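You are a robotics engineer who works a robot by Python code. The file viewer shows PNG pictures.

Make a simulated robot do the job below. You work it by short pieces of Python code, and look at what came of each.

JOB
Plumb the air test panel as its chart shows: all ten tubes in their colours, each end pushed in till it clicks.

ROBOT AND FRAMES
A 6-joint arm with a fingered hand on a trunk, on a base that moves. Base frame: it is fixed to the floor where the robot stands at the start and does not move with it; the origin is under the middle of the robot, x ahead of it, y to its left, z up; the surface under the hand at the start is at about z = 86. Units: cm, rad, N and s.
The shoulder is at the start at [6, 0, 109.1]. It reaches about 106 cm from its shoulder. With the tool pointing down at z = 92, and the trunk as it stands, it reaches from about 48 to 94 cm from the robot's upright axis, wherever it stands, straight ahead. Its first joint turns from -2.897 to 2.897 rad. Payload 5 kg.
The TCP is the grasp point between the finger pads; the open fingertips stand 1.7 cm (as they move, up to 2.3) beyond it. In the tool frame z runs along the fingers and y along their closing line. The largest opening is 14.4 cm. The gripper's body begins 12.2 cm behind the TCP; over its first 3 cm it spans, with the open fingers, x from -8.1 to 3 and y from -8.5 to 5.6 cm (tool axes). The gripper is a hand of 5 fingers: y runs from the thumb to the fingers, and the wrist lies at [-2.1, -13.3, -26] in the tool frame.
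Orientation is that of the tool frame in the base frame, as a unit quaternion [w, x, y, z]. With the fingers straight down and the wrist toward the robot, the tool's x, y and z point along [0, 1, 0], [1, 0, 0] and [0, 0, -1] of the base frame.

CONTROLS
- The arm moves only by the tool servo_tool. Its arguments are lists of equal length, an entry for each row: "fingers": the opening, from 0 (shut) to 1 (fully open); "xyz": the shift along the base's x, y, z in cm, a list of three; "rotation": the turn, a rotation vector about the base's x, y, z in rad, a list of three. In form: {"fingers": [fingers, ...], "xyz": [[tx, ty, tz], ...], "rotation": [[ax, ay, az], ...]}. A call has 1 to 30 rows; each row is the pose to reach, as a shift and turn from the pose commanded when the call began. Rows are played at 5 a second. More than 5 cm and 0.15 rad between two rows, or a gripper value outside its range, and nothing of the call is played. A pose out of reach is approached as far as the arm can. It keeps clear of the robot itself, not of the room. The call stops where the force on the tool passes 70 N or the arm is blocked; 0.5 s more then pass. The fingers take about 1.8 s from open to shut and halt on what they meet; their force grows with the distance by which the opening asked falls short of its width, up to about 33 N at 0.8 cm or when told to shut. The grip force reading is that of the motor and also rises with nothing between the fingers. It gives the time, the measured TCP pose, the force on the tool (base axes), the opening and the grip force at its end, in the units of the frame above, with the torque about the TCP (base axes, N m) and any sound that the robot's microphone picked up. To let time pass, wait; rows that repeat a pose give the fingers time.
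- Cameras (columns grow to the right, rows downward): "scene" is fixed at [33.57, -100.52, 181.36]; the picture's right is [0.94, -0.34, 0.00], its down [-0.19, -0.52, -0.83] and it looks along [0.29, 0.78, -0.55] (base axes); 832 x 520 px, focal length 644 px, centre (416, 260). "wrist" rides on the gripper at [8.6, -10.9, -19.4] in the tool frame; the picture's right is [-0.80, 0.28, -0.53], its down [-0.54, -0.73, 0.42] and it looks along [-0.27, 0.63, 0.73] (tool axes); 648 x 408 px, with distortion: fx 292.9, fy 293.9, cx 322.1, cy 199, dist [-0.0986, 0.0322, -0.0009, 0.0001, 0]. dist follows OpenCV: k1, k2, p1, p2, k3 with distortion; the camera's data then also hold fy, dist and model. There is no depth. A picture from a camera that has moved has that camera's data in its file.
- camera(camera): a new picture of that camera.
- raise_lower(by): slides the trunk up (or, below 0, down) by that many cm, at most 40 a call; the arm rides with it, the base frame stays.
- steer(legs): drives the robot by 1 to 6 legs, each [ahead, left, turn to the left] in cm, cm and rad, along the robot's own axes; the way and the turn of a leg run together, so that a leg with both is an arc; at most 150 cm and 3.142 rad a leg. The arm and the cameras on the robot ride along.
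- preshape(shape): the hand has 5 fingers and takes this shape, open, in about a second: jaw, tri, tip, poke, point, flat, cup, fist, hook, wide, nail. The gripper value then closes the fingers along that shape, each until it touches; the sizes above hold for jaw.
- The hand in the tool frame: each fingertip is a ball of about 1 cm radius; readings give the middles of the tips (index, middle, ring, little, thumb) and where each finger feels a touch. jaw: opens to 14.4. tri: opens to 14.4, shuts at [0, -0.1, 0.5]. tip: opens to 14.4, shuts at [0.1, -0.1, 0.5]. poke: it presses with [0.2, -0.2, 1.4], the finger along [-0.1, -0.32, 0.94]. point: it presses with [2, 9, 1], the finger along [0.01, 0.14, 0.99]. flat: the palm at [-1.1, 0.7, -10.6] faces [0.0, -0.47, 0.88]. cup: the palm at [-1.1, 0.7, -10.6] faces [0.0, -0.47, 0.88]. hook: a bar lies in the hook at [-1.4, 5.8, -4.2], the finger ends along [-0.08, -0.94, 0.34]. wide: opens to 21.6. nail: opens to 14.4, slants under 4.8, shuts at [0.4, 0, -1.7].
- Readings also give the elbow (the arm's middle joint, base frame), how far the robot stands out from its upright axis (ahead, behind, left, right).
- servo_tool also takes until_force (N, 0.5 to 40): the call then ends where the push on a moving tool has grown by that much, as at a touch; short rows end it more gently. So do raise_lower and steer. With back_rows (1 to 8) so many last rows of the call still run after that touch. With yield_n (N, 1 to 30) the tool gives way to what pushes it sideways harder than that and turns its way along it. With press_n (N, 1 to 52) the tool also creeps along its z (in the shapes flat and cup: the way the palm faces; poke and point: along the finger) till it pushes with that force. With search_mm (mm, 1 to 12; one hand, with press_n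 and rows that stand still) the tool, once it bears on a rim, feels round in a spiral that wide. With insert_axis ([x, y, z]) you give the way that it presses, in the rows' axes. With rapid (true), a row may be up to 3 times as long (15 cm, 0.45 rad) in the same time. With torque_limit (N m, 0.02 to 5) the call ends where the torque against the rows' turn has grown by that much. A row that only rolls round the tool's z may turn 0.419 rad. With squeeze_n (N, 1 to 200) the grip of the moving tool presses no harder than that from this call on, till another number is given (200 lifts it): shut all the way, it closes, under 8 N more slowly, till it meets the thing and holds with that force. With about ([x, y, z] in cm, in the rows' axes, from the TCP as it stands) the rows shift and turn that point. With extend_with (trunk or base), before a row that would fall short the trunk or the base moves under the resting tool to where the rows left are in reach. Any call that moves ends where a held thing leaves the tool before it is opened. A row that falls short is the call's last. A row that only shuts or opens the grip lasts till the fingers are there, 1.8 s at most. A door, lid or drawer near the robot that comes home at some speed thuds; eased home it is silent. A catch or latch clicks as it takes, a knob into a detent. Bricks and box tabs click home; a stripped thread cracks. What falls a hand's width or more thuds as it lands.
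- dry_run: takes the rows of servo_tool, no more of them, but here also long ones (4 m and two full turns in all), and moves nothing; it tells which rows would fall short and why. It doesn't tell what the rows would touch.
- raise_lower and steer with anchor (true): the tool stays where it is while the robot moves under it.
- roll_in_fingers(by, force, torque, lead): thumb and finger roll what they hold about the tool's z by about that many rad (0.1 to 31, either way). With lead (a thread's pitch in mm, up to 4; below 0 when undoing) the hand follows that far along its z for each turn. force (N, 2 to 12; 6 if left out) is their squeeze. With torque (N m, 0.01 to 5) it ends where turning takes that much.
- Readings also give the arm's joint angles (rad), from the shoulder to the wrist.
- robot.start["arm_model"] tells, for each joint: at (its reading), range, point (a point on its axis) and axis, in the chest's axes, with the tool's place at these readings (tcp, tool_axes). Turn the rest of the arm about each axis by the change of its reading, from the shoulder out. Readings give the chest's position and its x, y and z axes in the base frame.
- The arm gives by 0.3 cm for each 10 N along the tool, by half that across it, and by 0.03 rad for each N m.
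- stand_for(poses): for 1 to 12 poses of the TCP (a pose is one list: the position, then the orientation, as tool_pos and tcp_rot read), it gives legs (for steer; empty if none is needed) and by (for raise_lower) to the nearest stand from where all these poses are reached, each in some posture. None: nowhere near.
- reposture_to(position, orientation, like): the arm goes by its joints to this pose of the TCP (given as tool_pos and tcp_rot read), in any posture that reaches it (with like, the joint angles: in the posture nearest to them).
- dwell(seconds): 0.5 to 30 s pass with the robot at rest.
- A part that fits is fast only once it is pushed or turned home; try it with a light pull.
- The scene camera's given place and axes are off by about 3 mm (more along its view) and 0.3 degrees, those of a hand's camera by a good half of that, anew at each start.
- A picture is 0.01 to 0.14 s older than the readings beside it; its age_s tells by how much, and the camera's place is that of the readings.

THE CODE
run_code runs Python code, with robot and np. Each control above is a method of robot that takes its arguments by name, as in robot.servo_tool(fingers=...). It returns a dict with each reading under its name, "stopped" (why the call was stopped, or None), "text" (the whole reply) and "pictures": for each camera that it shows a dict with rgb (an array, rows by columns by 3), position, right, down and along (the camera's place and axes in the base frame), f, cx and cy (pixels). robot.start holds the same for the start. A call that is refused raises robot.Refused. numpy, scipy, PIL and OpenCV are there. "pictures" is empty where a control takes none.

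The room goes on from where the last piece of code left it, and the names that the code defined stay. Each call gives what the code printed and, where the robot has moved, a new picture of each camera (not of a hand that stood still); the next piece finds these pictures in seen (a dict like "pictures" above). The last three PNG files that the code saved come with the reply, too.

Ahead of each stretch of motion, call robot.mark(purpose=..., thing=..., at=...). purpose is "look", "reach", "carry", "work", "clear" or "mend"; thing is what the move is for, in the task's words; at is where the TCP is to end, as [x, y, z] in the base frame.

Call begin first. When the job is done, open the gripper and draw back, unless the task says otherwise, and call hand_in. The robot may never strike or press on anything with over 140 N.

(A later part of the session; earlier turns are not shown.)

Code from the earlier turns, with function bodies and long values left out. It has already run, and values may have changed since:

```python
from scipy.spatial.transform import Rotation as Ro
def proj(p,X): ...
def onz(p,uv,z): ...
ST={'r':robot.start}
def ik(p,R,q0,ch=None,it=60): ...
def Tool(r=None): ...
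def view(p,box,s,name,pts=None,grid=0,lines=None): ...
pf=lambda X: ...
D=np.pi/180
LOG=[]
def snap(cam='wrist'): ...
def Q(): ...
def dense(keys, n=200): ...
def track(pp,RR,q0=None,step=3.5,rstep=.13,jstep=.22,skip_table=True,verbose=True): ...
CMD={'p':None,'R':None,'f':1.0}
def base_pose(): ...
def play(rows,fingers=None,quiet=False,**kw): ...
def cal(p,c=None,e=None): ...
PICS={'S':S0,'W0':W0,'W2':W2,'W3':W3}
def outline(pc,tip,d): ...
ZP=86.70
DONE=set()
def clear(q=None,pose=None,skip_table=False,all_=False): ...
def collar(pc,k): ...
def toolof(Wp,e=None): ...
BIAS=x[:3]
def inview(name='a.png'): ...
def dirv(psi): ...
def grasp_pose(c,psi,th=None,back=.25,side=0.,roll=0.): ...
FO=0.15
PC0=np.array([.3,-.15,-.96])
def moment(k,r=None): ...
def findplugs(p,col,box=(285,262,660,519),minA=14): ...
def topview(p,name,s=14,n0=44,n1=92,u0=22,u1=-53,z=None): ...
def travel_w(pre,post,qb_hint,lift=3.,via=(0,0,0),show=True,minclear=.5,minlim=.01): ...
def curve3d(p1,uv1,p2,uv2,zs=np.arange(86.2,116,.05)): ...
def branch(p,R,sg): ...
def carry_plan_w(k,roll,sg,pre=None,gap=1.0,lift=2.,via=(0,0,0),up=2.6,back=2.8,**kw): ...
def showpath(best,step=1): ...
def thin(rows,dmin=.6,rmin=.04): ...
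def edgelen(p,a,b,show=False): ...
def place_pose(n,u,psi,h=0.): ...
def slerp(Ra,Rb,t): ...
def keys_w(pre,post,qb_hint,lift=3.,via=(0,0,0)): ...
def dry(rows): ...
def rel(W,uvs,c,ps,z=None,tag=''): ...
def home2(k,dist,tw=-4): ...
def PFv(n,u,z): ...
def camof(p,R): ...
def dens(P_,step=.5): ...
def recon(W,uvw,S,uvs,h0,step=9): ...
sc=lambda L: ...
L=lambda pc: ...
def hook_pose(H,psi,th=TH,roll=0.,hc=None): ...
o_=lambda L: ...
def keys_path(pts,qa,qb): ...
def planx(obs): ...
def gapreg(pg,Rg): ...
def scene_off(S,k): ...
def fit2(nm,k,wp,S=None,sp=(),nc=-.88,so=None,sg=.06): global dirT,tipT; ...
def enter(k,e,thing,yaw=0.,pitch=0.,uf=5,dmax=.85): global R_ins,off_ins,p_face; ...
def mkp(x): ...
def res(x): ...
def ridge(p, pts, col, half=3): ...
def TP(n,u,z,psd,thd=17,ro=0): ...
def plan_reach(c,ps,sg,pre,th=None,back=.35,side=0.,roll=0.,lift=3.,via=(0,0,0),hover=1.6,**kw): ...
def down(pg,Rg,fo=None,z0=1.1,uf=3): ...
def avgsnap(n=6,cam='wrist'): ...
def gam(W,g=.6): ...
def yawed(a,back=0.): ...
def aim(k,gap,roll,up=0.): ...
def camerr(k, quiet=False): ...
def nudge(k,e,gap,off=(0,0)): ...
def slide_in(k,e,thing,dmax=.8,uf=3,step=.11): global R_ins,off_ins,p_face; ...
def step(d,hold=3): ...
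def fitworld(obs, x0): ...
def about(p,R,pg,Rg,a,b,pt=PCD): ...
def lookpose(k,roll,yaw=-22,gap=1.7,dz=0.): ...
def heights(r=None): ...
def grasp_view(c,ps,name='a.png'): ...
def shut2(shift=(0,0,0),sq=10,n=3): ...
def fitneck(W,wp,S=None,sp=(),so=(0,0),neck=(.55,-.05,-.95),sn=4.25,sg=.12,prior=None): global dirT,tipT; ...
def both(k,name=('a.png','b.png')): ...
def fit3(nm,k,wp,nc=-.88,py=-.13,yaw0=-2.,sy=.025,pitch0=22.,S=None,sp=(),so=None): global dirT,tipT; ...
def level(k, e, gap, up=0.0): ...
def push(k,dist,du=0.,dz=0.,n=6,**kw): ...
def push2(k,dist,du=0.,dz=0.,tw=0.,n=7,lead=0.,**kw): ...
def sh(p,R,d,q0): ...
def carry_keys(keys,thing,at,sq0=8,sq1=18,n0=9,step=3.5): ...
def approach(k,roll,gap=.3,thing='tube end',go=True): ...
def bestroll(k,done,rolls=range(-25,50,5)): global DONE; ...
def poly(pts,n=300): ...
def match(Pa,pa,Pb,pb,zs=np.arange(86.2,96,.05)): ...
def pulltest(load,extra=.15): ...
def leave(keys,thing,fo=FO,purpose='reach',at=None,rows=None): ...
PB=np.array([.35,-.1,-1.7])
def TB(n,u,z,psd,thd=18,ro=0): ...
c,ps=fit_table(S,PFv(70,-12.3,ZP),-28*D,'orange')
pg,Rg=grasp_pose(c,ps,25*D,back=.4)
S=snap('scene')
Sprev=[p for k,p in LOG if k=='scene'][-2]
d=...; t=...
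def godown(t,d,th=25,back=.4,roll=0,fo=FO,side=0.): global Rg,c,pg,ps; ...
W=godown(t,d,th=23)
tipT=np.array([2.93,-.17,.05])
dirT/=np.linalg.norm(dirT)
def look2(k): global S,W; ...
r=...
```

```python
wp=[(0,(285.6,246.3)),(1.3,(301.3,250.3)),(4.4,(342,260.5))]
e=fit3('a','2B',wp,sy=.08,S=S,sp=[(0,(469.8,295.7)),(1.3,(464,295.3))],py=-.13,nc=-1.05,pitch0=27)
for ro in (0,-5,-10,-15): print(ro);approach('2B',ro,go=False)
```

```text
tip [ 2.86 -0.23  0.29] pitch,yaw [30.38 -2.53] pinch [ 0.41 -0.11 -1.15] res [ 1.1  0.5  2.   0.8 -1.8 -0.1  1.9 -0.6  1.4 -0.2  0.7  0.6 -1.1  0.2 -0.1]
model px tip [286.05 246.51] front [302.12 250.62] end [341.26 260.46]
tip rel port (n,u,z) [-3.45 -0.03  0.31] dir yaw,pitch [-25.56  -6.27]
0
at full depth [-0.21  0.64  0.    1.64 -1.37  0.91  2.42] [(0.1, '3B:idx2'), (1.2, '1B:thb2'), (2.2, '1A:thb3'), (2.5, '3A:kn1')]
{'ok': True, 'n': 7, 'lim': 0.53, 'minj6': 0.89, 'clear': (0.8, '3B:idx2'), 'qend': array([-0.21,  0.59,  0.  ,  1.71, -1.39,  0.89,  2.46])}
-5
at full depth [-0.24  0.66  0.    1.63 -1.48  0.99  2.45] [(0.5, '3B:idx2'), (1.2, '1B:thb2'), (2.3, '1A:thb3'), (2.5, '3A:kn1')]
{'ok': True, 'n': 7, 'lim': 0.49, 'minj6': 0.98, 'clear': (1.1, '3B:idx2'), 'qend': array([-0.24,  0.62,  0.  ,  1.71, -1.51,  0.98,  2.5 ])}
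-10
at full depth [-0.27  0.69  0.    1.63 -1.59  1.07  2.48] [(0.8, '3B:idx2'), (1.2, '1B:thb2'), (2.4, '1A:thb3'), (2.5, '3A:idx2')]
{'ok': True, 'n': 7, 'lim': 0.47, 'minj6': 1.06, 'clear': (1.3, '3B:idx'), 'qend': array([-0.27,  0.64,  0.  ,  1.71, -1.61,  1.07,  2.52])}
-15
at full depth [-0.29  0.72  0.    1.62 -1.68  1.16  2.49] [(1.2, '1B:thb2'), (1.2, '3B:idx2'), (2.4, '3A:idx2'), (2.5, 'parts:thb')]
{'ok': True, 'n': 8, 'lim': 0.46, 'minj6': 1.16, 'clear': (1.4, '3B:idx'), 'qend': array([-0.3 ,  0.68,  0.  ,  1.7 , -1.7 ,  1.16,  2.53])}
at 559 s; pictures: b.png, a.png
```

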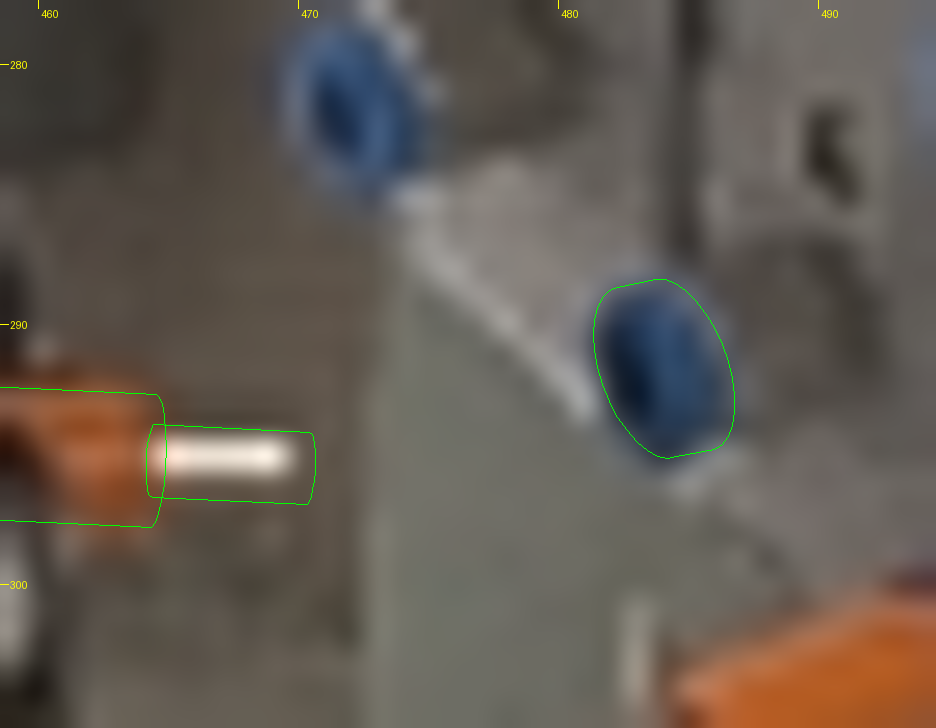

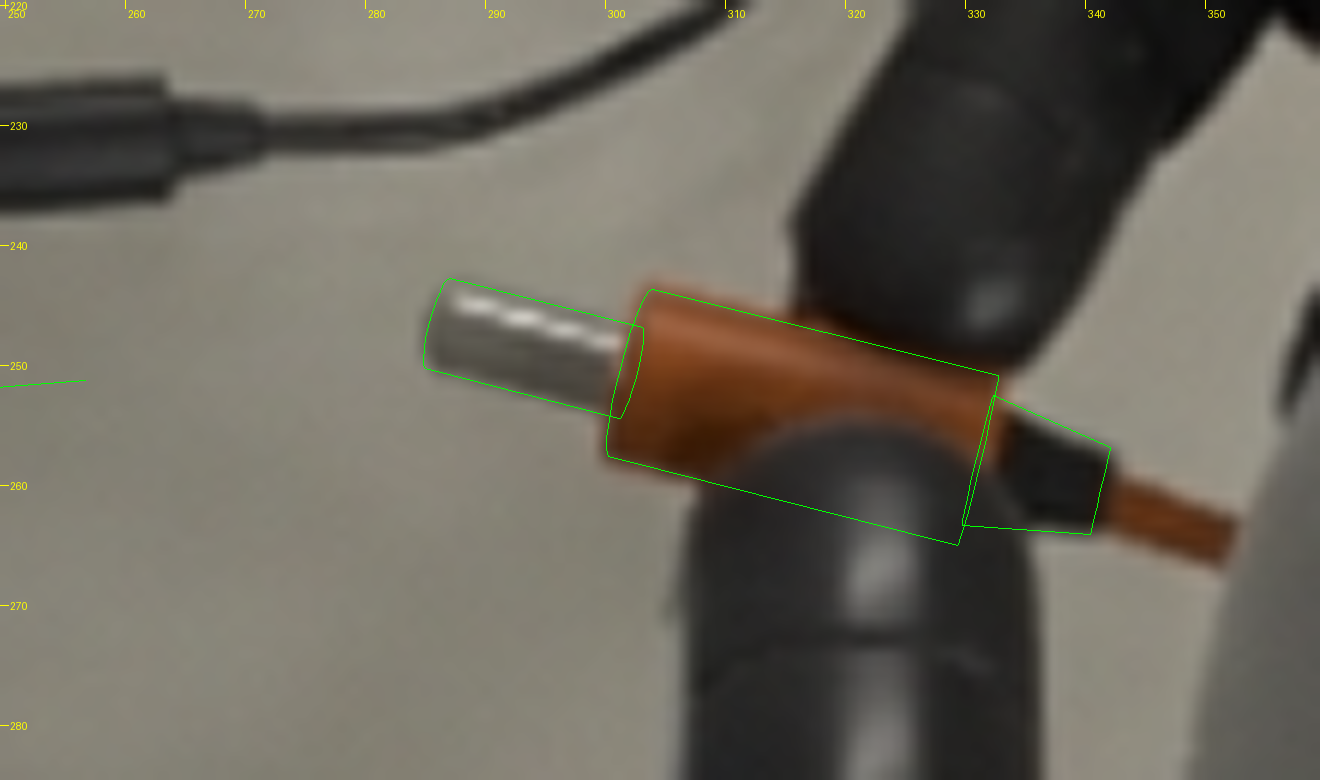

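```python
e,W=approach('2B',-12)
```

```text
at full depth [-0.28  0.7   0.    1.63 -1.62  1.11  2.48] [(1.0, '3B:idx2'), (1.2, '1B:thb2'), (2.4, '3A:idx2'), (2.5, '1A:thb3')]
{'ok': True, 'n': 8, 'lim': 0.46, 'minj6': 1.1, 'clear': (1.4, '3B:idx'), 'qend': array([-0.28,  0.66,  0.  ,  1.7 , -1.64,  1.1 ,  2.53])}
t=561.4 pos=[83.06, -0.22, 97.23] F=[-0.5, 1.6, 0.5] T=[0.01, 0.02, 0.01] w=0.38 g=8.3 q=[-0.279, 0.649, 0.0, 1.716, -1.649, 1.094, 2.539] stop=None | touch: [[0.26, 0.54, -1.38], -, -, -, [0.28, -0.59, -1.53]] | joints allow a turn about the tool's z of: [2.094, -1.047]
tip rel port [-0.51 -0.03 -0.04] yaw,pitch [0.1 0.1] collar px [ 0.5 -1.3] 0.88 reading [-0.39 -0.15 -0.08]
at 561 s; pictures: scene, wrist, a.png
```

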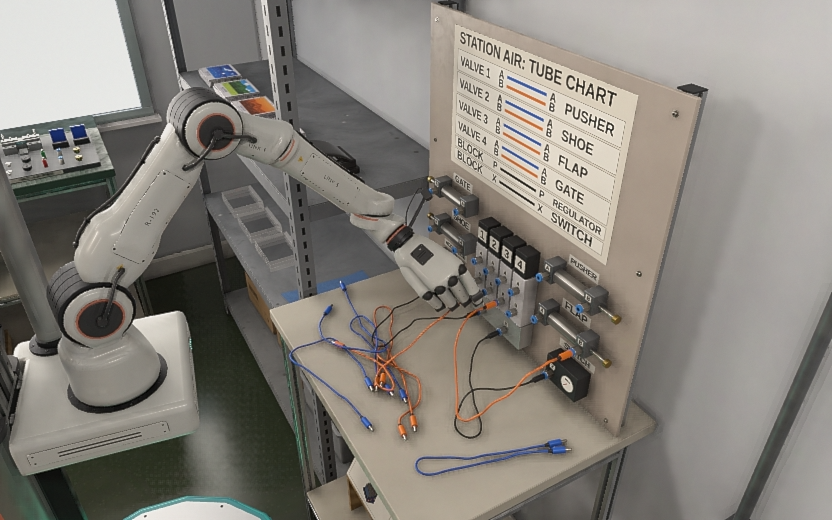

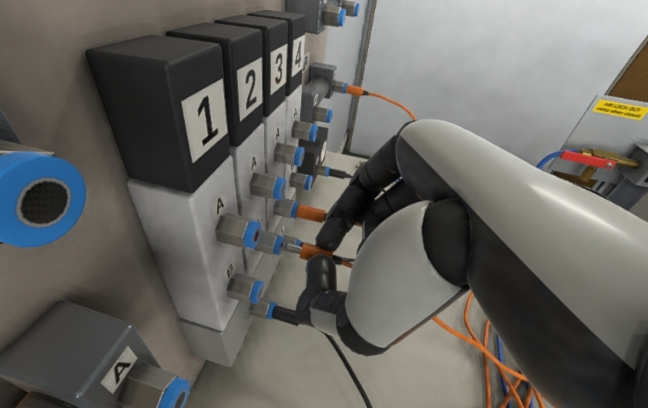

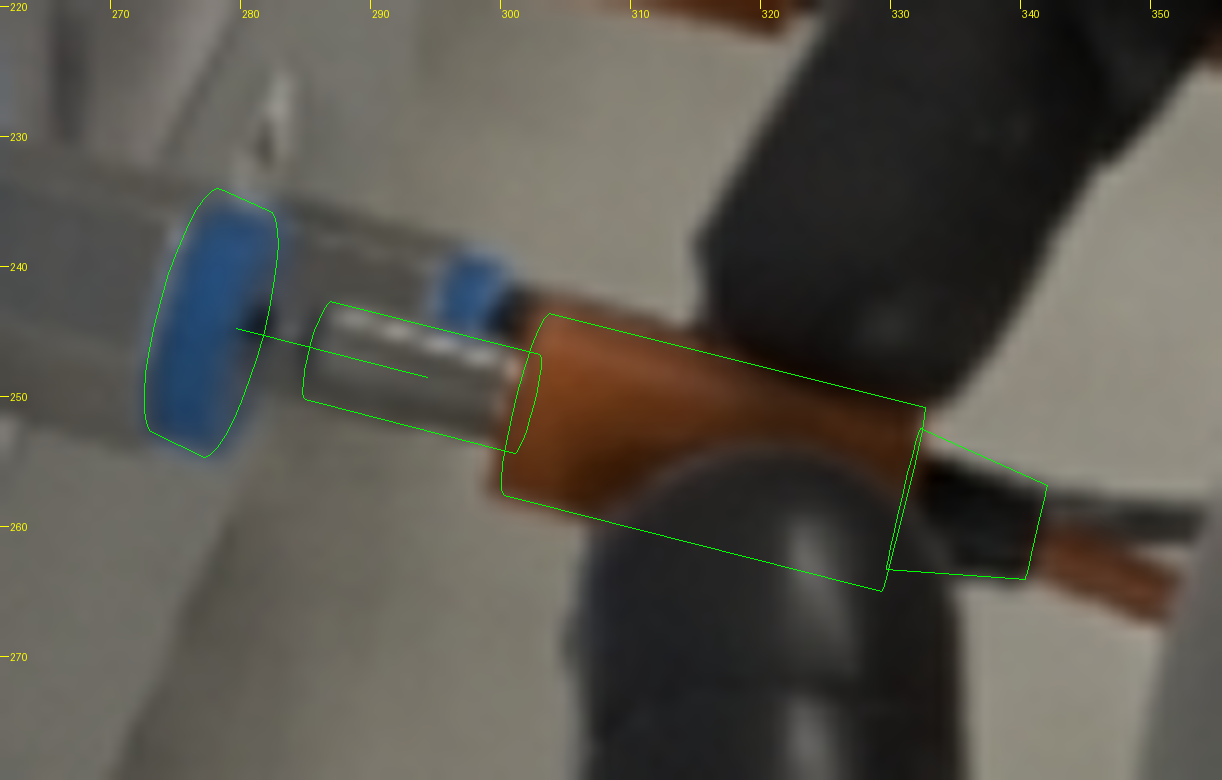

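```python
r,dep=slide_in('2B',np.array([-.47,-.06,-.04]),'orange tube end into valve 2 B',dmax=.85,uf=4,step=.14)
e,W=camerr('2B')
```

```text
depth [ 0.28  0.07 -0.21] F [ 0.5  0.6 -0.5] w 0.44 g 14.3 stop stopped in row 8:  of 9 heard None [[0.36, 0.55, -1.32], None, None, None, [0.36, -0.74, -1.45]]
tip rel port [ 0.32 -0.08 -0.11] yaw,pitch [0.1 0.1] collar px [-0.6  0.3] 0.86 reading [ 0.36 -0.02 -0.25]
at 564 s; pictures: scene, wrist, a.png
```

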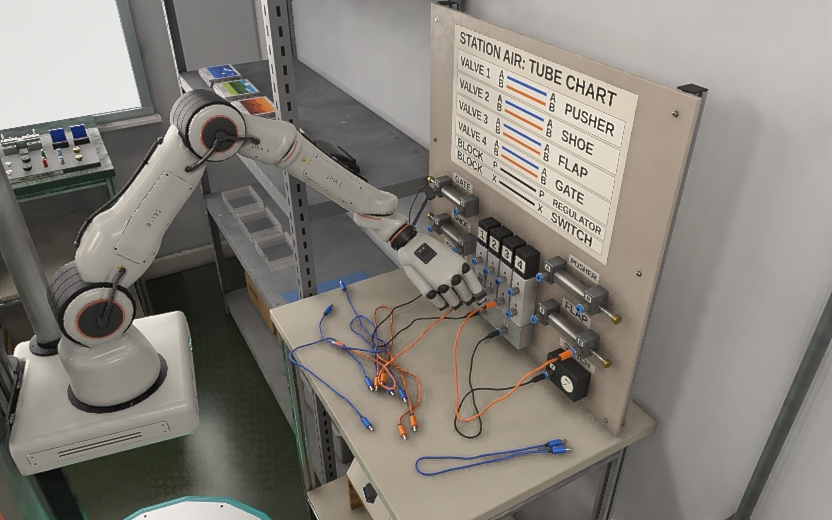

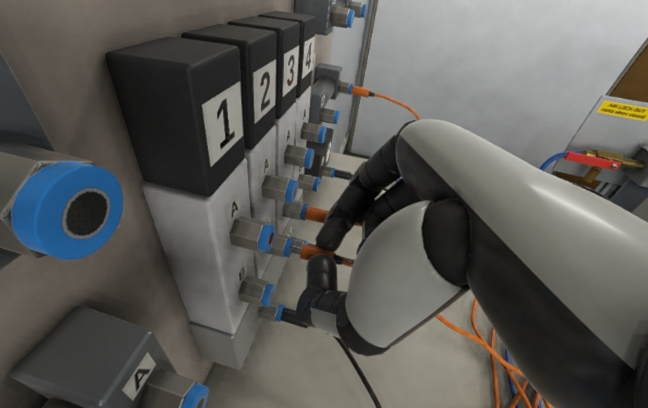

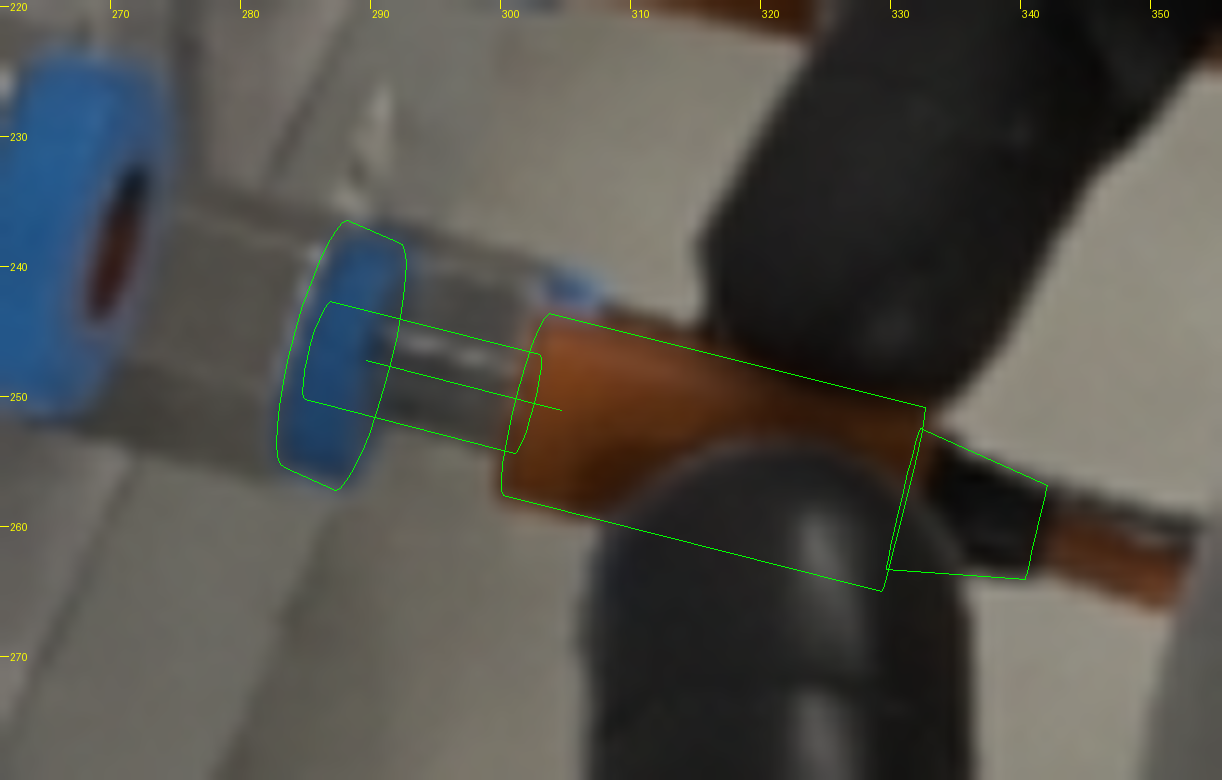

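```python
r,F=push('2B',1.0,du=.02,dz=.16)
e,W=camerr('2B')
```

```text
t=565.2 pos=[84.45, 0.08, 97.35] F=[-10.2, 0.3, -0.4] T=[-0.01, -0.17, 0.03] w=0.42 g=18.1 q=[-0.278, 0.682, 0.0, 1.655, -1.632, 1.101, 2.501] stop=None | touch: [[0.32, 0.38, -1.44], -, -, -, [0.28, -0.72, -1.36]] | joints allow a turn about the tool's z of: [2.094, -1.047]
hand depth [0.95 0.01 0.08] F [-10.    2.   -0.4] HEARD None
tip rel port [ 0.9  -0.01  0.13] yaw,pitch [-0.  0.] collar px [ 0.8 -1.9] 0.88 reading [ 1.03 -0.08  0.04]
at 565 s; pictures: scene, wrist, a.png
```

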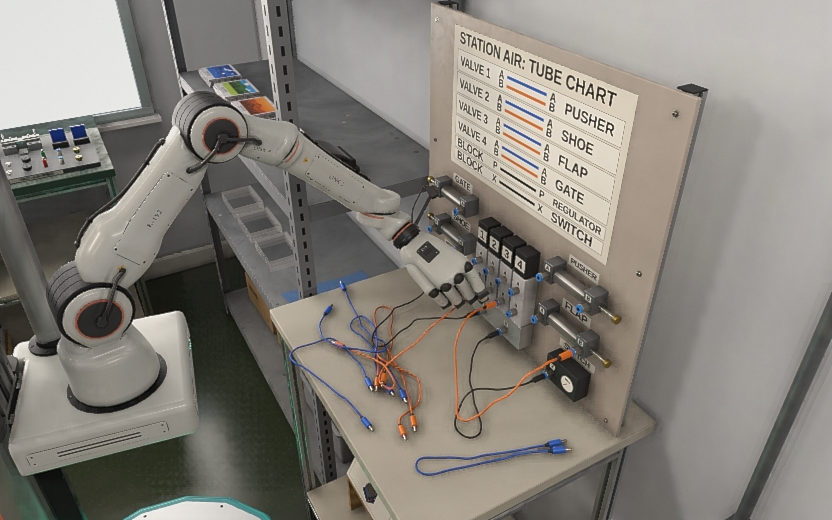

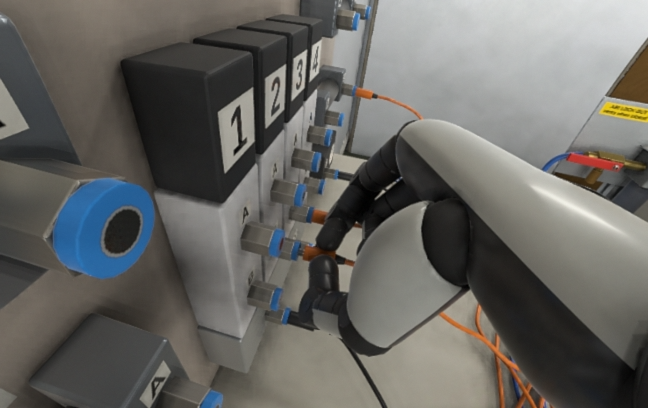

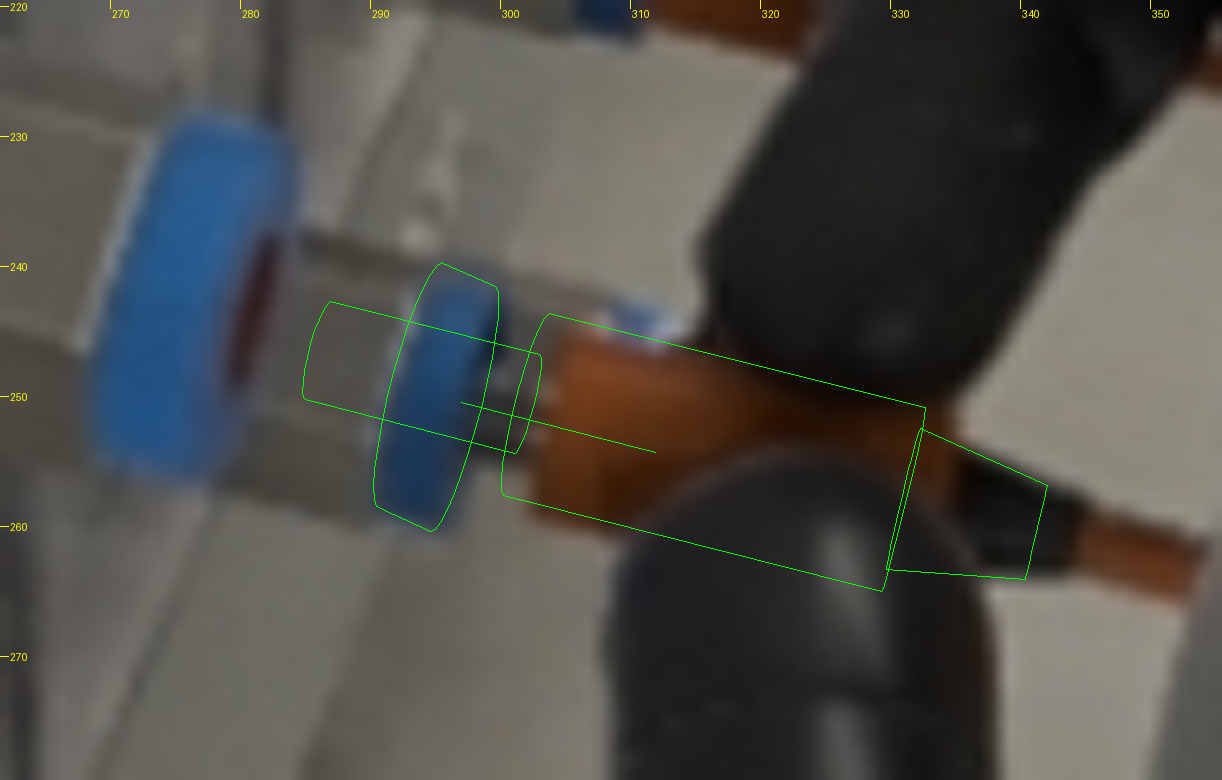

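```python
r,F=push2('2B',1.2,du=.06,dz=.03,tw=-3,lead=.3,squeeze_n=200)
e,W=camerr('2B');S=snap('scene');topview(S,'t.png')
```

```text
t=566.9 pos=[84.98, 0.3, 97.37] F=[-22.5, -0.6, 0.3] T=[0.06, -0.23, 0.04] w=0.45 g=32.7 q=[-0.288, 0.723, 0.0, 1.587, -1.602, 1.162, 2.471] stop=None | touch: [[0.42, 0.39, -1.06], -, -, -, [0.32, -0.68, -1.08]] | joints allow a turn about the tool's z of: [1.92, -1.222] | heard: snap
hand depth [1.51 0.14 0.1 ] F [-22.3   3.1   0.3] HEARD snap
tip rel port [ 1.59 -0.03  0.11] yaw,pitch [-3.   0.6] collar px [ 0.5 -0.8] 0.82 reading [ 1.59 -0.1   0.08]
at 567 s; pictures: scene, wrist, a.png, t.png
```

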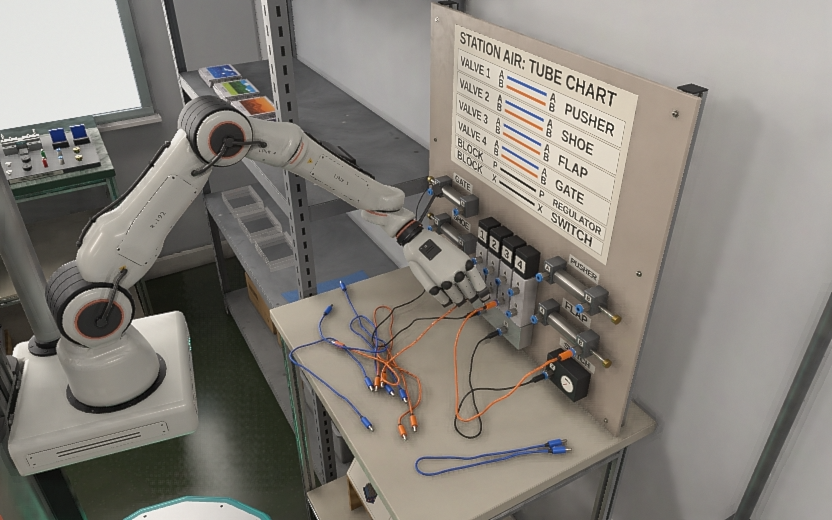

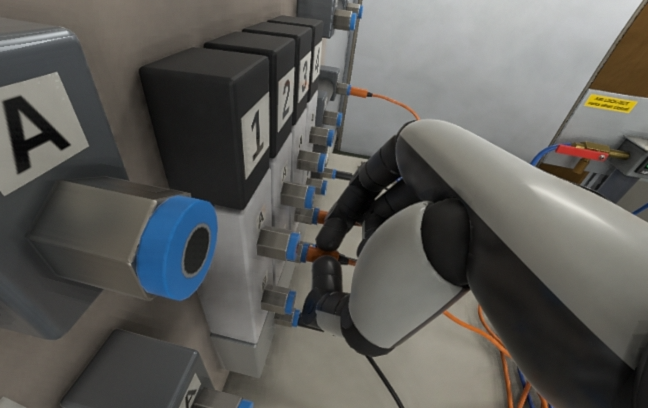

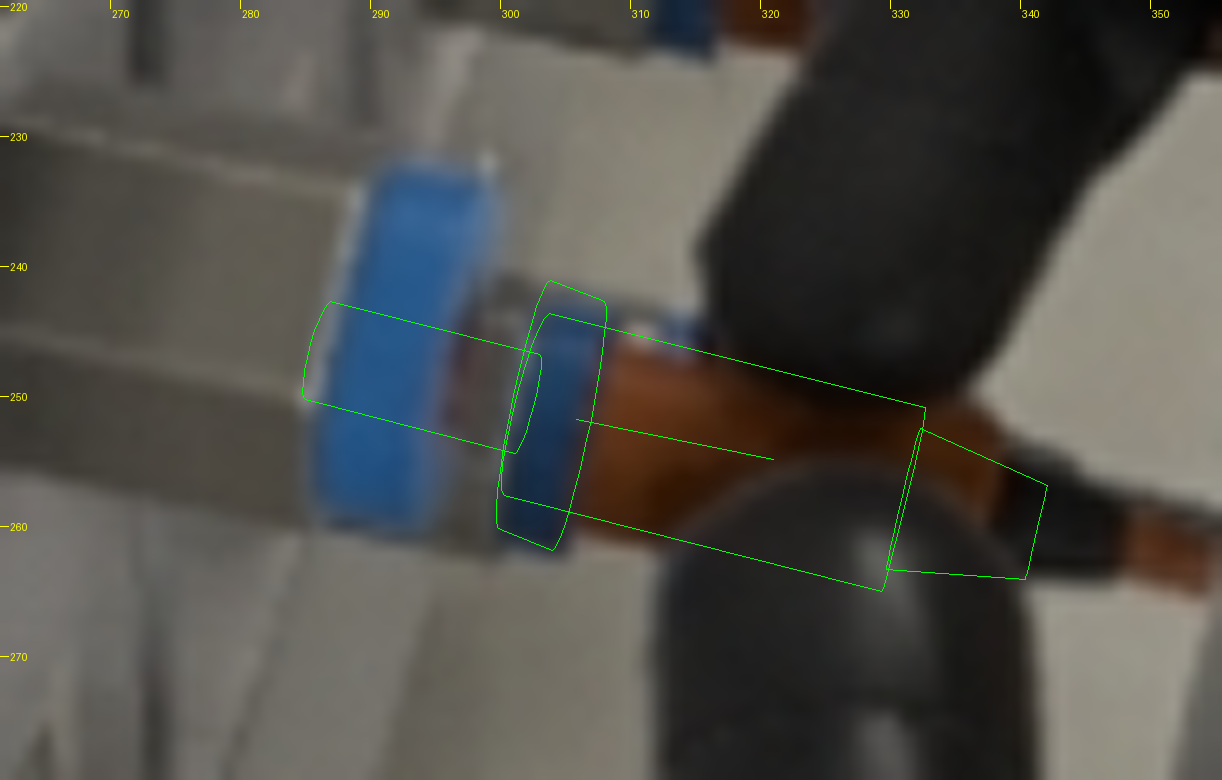

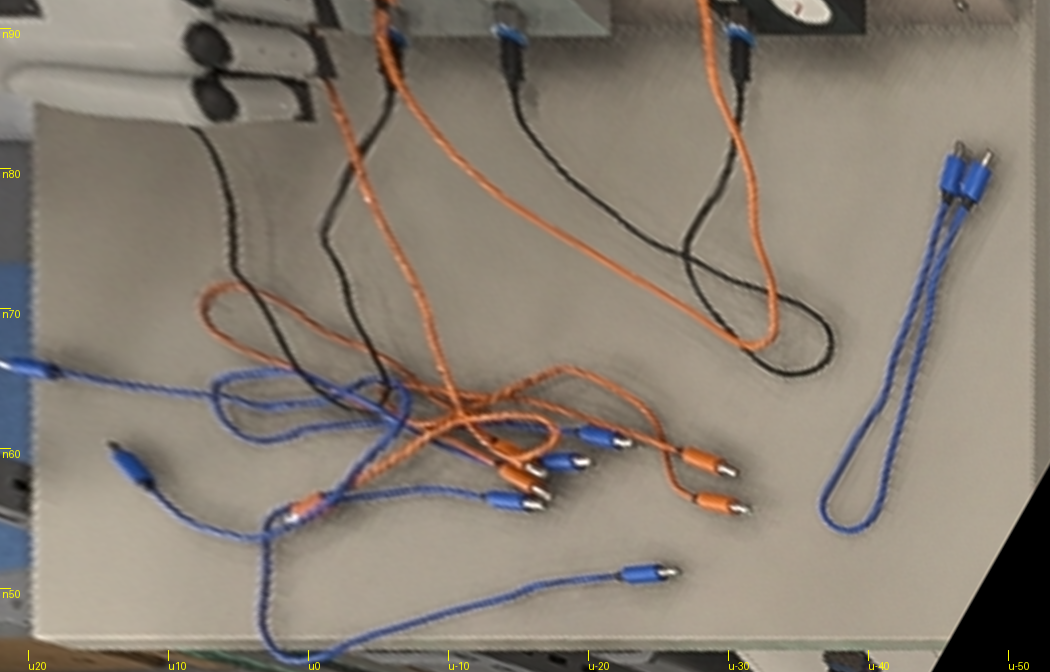

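```python
DONE.add('2B');view(S,(300,295,420,400),10,'s.png',None,10);PICS['s4']=S
F=pulltest(22)
r=leave([TP(72,-10,104,5,24,-3),TB(60,-2,100,-25,14,5),TB(54,2.5,93,-50,8,5)],'blue tube lying over the orange plug',fo=.10,at=TB(54.3,5.5,87.2,-75,8)[0])
W=snap();PICS['w4']=W;view(W,(120,100,420,408),4,'a.png',None,20)
```

```text
t=568.2 pos=[84.84, 0.39, 97.5] F=[2.0, 0.4, 0.2] T=[-0.02, 0.07, 0.0] w=0.25 g=25.0 q=[-0.288, 0.707, 0.0, 1.607, -1.607, 1.159, 2.482] stop=None | touch: [[0.36, 0.42, -1.3], -, -, -, [0.12, -0.7, -1.27]] | joints allow a turn about the tool's z of: [1.92, -1.222]
pull F [2.  0.1 0.2] None
{'ok': True, 'n': 15, 'lim': 0.35, 'minj6': 1.12, 'clear': (0.7, '2B:idx'), 'qend': array([-0.47,  0.5 ,  0.  ,  1.9 , -0.69,  1.53,  2.65])}
t=573.5 pos=[52.49, 11.28, 91.23] F=[0.0, 0.1, 0.1] T=[0.05, 0.01, -0.02] w=1.51 g=0.1 q=[-0.469, 0.494, 0.0, 1.906, -0.689, 1.517, 2.658] stop=None | joints allow a turn about the tool's z of: [0.698, -1.92]
at 573 s; pictures: scene, wrist, s.png, a.png
```

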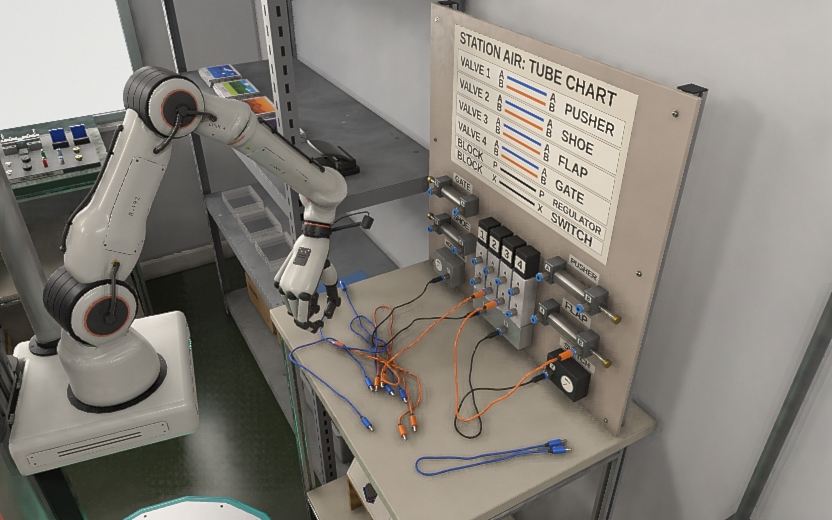

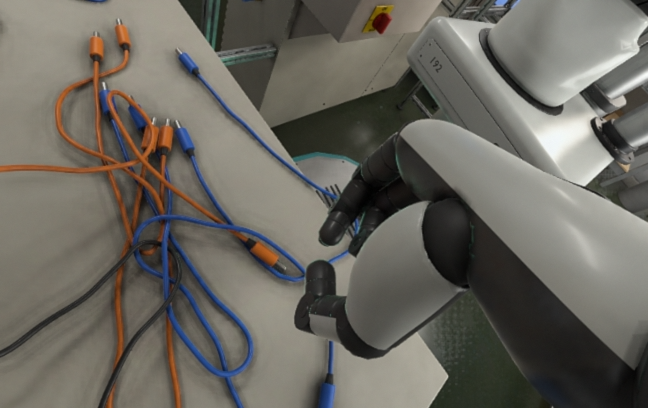

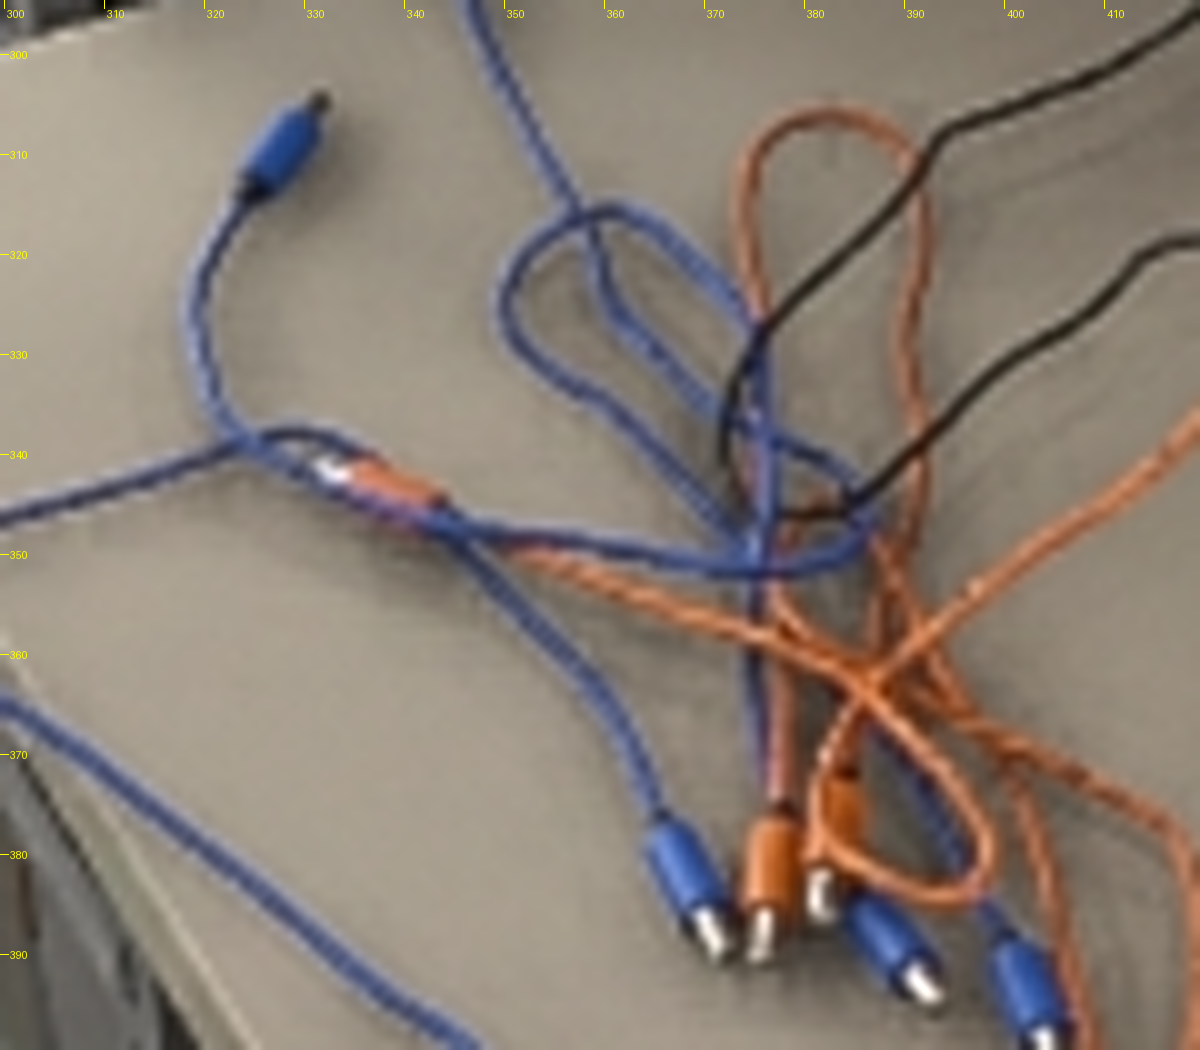

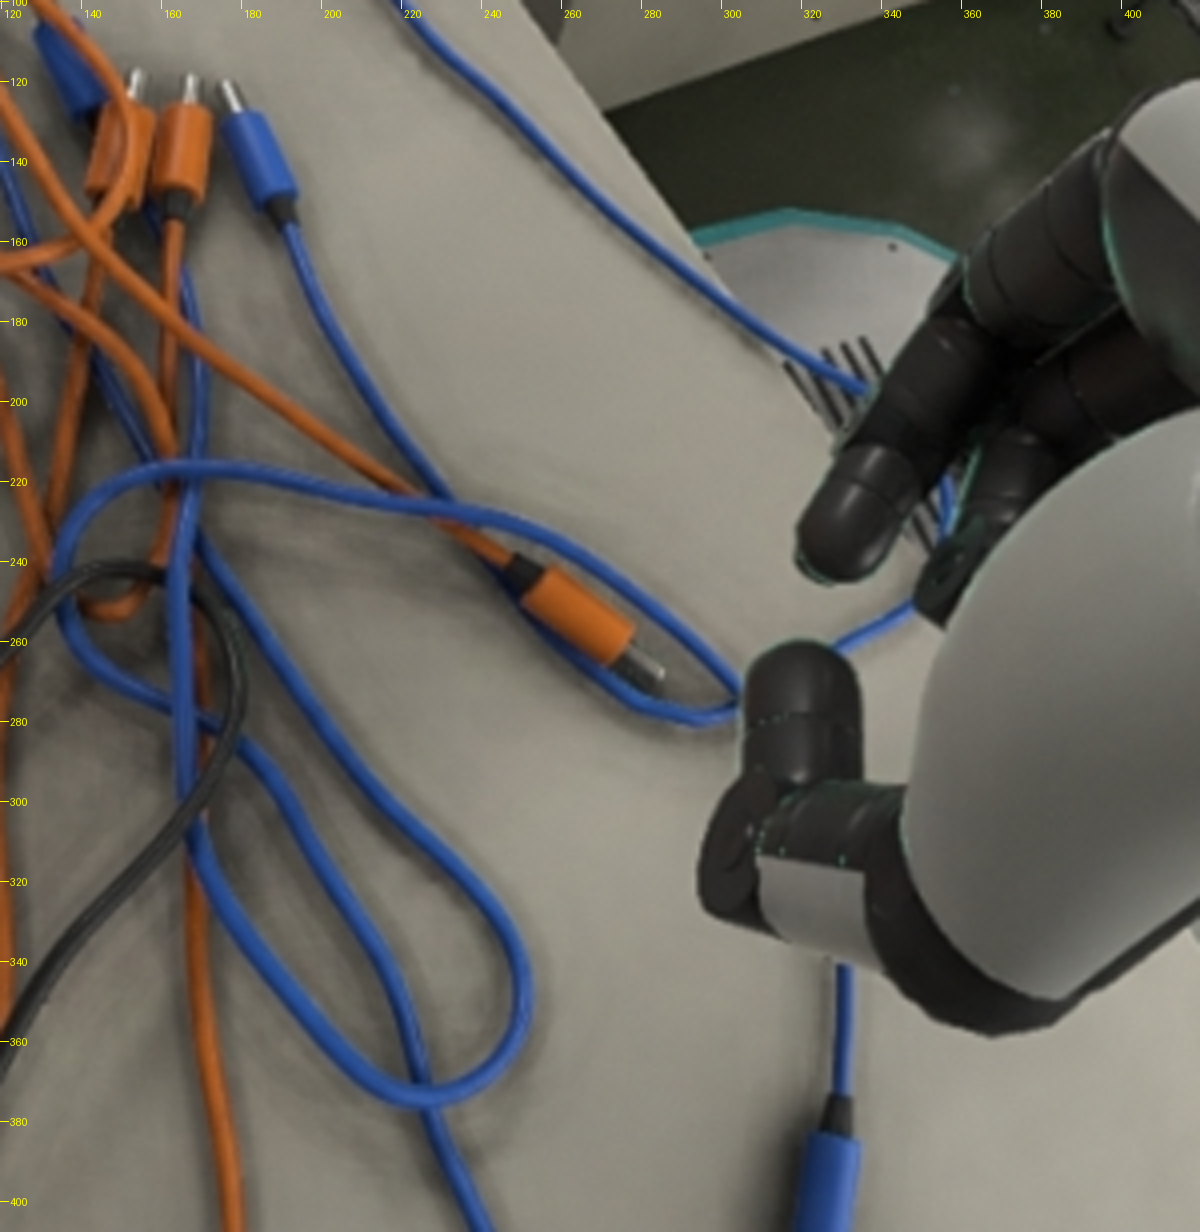

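```python
Sc=cal(PICS['s4']);zs=np.arange(86.1,89,.03)
A=match(cal(PICS['w4']),[(260,238),(280,251),(295,265),(303,273),(331,345),(330.5,370)],Sc,[(324,315),(320.3,321),(319.2,326),(320.3,332),(323,337),(329,341.5),(338,345.5),(348,348),(360,349.5)],zs)
for uv in [(320.3,321),(319.2,326),(320.3,332),(323,337)]: print(uv,[pf(onz(Sc,uv,z)).round(1) for z in (86.4,87)])
for psd in (-70,-85,-100):
    pg,Rg=TB(54.3,6.2,87.15,psd,8,0);q=ik(pg,Rg,Q())[0];print(psd,q.round(2),clear(q,skip_table=True,all_=True))
```

```text
(260, 238) [55.5 -2.2 87.4] err 0.0 range 87.2..87.6
(280, 251) [54.5 -0.2 87.2] err 0.0 range 86.9..87.4
(295, 265) [53.9  1.6 86.9] err 0.1 range 86.7..87.2
(303, 273) [53.7  2.6 86.8] err 0.1 range 86.6..87.1
(331, 345) [55.5  9.1 87. ] err 0.1 range 86.1..88.7
(330.5, 370) [56.5 10.9 86.1] err 0.1 range 86.1..87.2
(320.3, 321) [array([55.4,  9.5, 86.4]), array([55.2,  8.7, 87. ])]
(319.2, 326) [array([54.5,  7.9, 86.4]), array([54.3,  7.2, 87. ])]
(320.3, 332) [array([53.9,  5.7, 86.4]), array([53.6,  5. , 87. ])]
(323, 337) [array([53.7,  3.8, 86.4]), array([53.5,  3.1, 87. ])]
-70 [-0.46  0.75  0.    1.67 -0.54  1.65  2.83] [(1.3, 'table:thb2'), (3.1, 'board:wrist'), (4.6, 'post:wrist'), (13.6, 'gateB:wrist')]
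-85 [-0.39  0.76  0.    1.64 -0.43  1.66  2.95] [(1.3, 'table:thb2'), (6.4, 'board:wrist'), (6.8, 'post:palm2'), (11.6, 'gateB:wrist')]
-100 [-0.33  0.77  0.    1.64 -0.3   1.64  3.09] [(1.3, 'table:thb2'), (6.8, 'post:kn4'), (9.5, 'board:palm2'), (11.0, 'gateB:wrist')]
at 573 s; pictures: none, as the robot has not moved
```

```python
pg,Rg=TB(54.05,6.2,87.15,-80,8,0);p,R=base_pose()
rows,info=track(*dense([(p,R),(pg+[0,0,3.2],Rg),(pg+[0,0,1.6],Rg)]),step=2.)
r=play(rows,.10,quiet=True);r=down(pg,Rg,z0=1.1,uf=2.5)
W=snap();T=toolof(W);view(W,(260,210,370,300),7,'b.png',{'PB':proj(cal(W),T[0]+T[1]@PB)},10)
if max(heights())<1.35:
    r=shut2(sq=12,n=3);W=snap();view(W,(260,210,370,300),7,'a.png',None,10)
```

```text
{'ok': True, 'n': 8, 'lim': 0.1, 'minj6': 1.53, 'clear': (2.9, 'table:thb2'), 'qend': array([-0.41,  0.72,  0.  ,  1.67, -0.48,  1.69,  2.9 ])}
t=577.5 pos=[51.82, 14.88, 85.36] F=[-0.1, -0.9, -0.4] T=[-0.01, 0.05, -0.02] w=1.45 g=0.0 q=[-0.415, 0.75, 0.0, 1.672, -0.459, 1.641, 2.918] stop=stopped in row 8: the force on the tool changed by as much as was asked; the commanded pose now lies on the row's line, as far along as the tool got | touch: [[0.25, 1.79, -0.63], -, -, -, -] | joints allow a turn about the tool's z of: [0.175, -3.316] | stopped in row 8: the force on the tool changed by as much as was asked; the commanded pose now lies on the row's line, as far along as the tool got
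ball heights [0.9, 1.09]
t=579.0 pos=[51.86, 14.87, 85.32] F=[1.0, 0.4, 2.3] T=[0.0, 0.01, -0.02] w=0.0 g=11.8 q=[-0.415, 0.75, 0.0, 1.672, -0.459, 1.639, 2.918] stop=None | mean force: [-0.14, -0.02, 3.83] | touch: [[0.39, 0.25, -1.0], -, -, -, [-0.18, -0.17, -0.7]] | joints allow a turn about the tool's z of: [0.175, -3.316]
[[0.47, 0.63, -1.57], [-1.22, -0.6, -7.16], [-3.42, -0.96, -8.36], [-5.05, -1.06, -9.15], [0.25, -0.99, -1.69]]
at 579 s; pictures: scene, wrist, b.png, a.png
```

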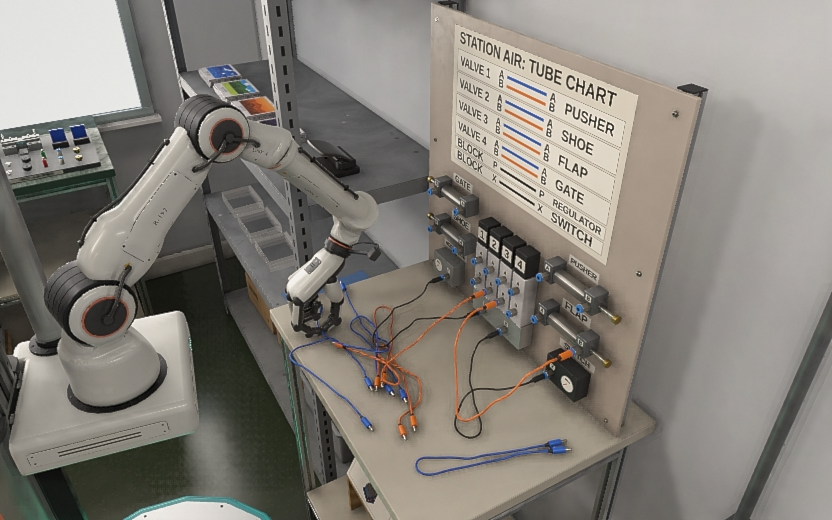

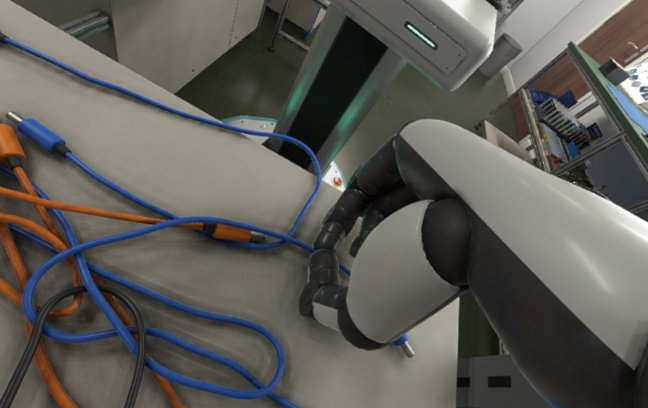

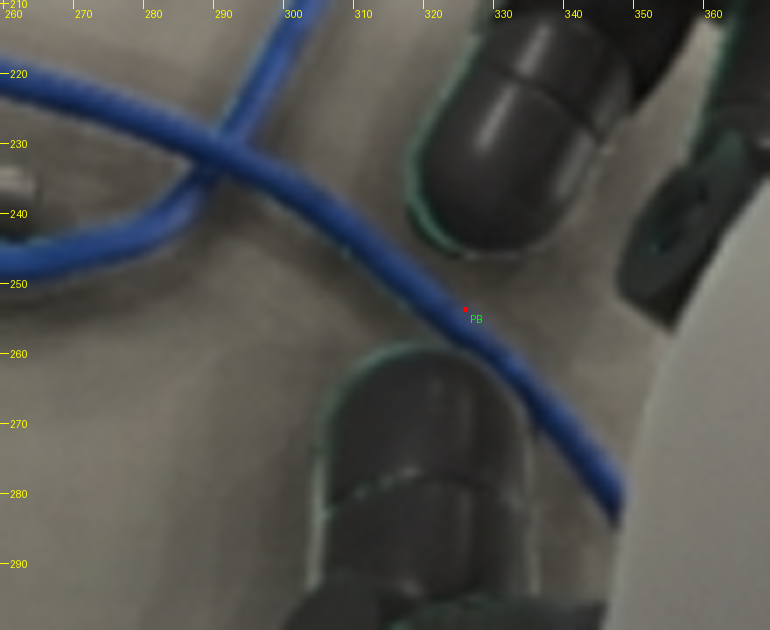

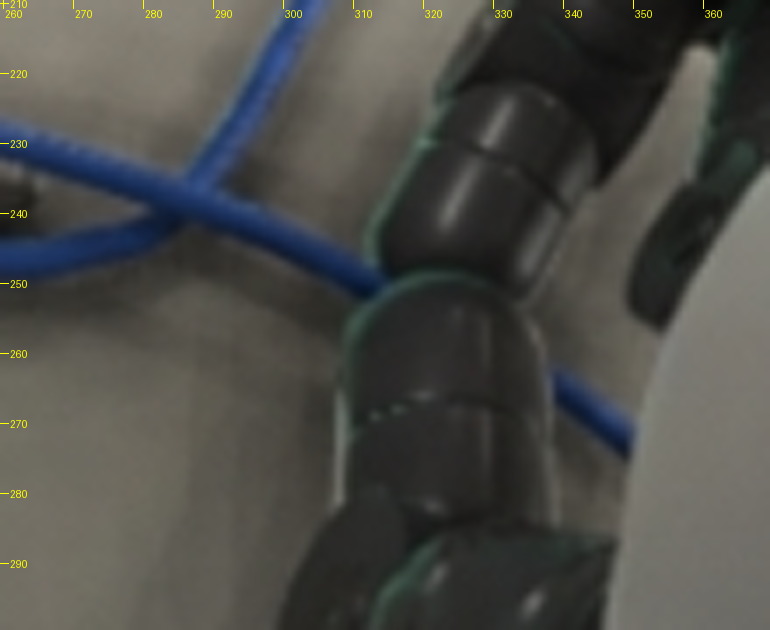

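```python
robot.mark(purpose='work',thing='pull blue tube out of the cluster',at=TB(57,-12,131,-30,3,10)[0].tolist())
CMD['p']=None;p,R=Tool()
keys=[(p,R),(p+[0,0,1.2],R),TB(54.3,5,92,-76,8,1),TB(55.5,-1,101,-62,7,5),TB(56,-10,108,-48,5,8),TB(56,-15,114,-40,4,10)]
rows,info=track(*dense(keys),step=1.8)
r=play(rows,0.0,until_force=8);print(r['fingertips'])
S=snap('scene');view(S,(280,240,480,440),6,'s.png',None,20);W=snap();view(W,(100,130,400,408),4,'a.png',None,20)
```

```text
{'ok': True, 'n': 22, 'lim': 0.08, 'minj6': 1.64, 'clear': (1.2, 'table:thb2'), 'qend': array([-0.08,  0.13,  0.  ,  1.79, -0.96,  1.85,  1.87])}
t=594.2 pos=[57.58, -5.5, 112.11] F=[0.2, 0.8, -0.2] T=[-0.01, 0.03, -0.02] w=0.0 g=6.1 q=[-0.082, 0.138, 0.0, 1.789, -0.958, 1.852, 1.873] stop=None | joints allow a turn about the tool's z of: [1.745, -1.745]
[[0.58, 0.67, -1.54], [-1.17, -0.3, -8.21], [-3.56, -0.69, -9.3], [-5.14, -0.76, -9.97], [0.28, -1.02, -1.71]]
at 594 s; pictures: scene, wrist, s.png, a.png
```

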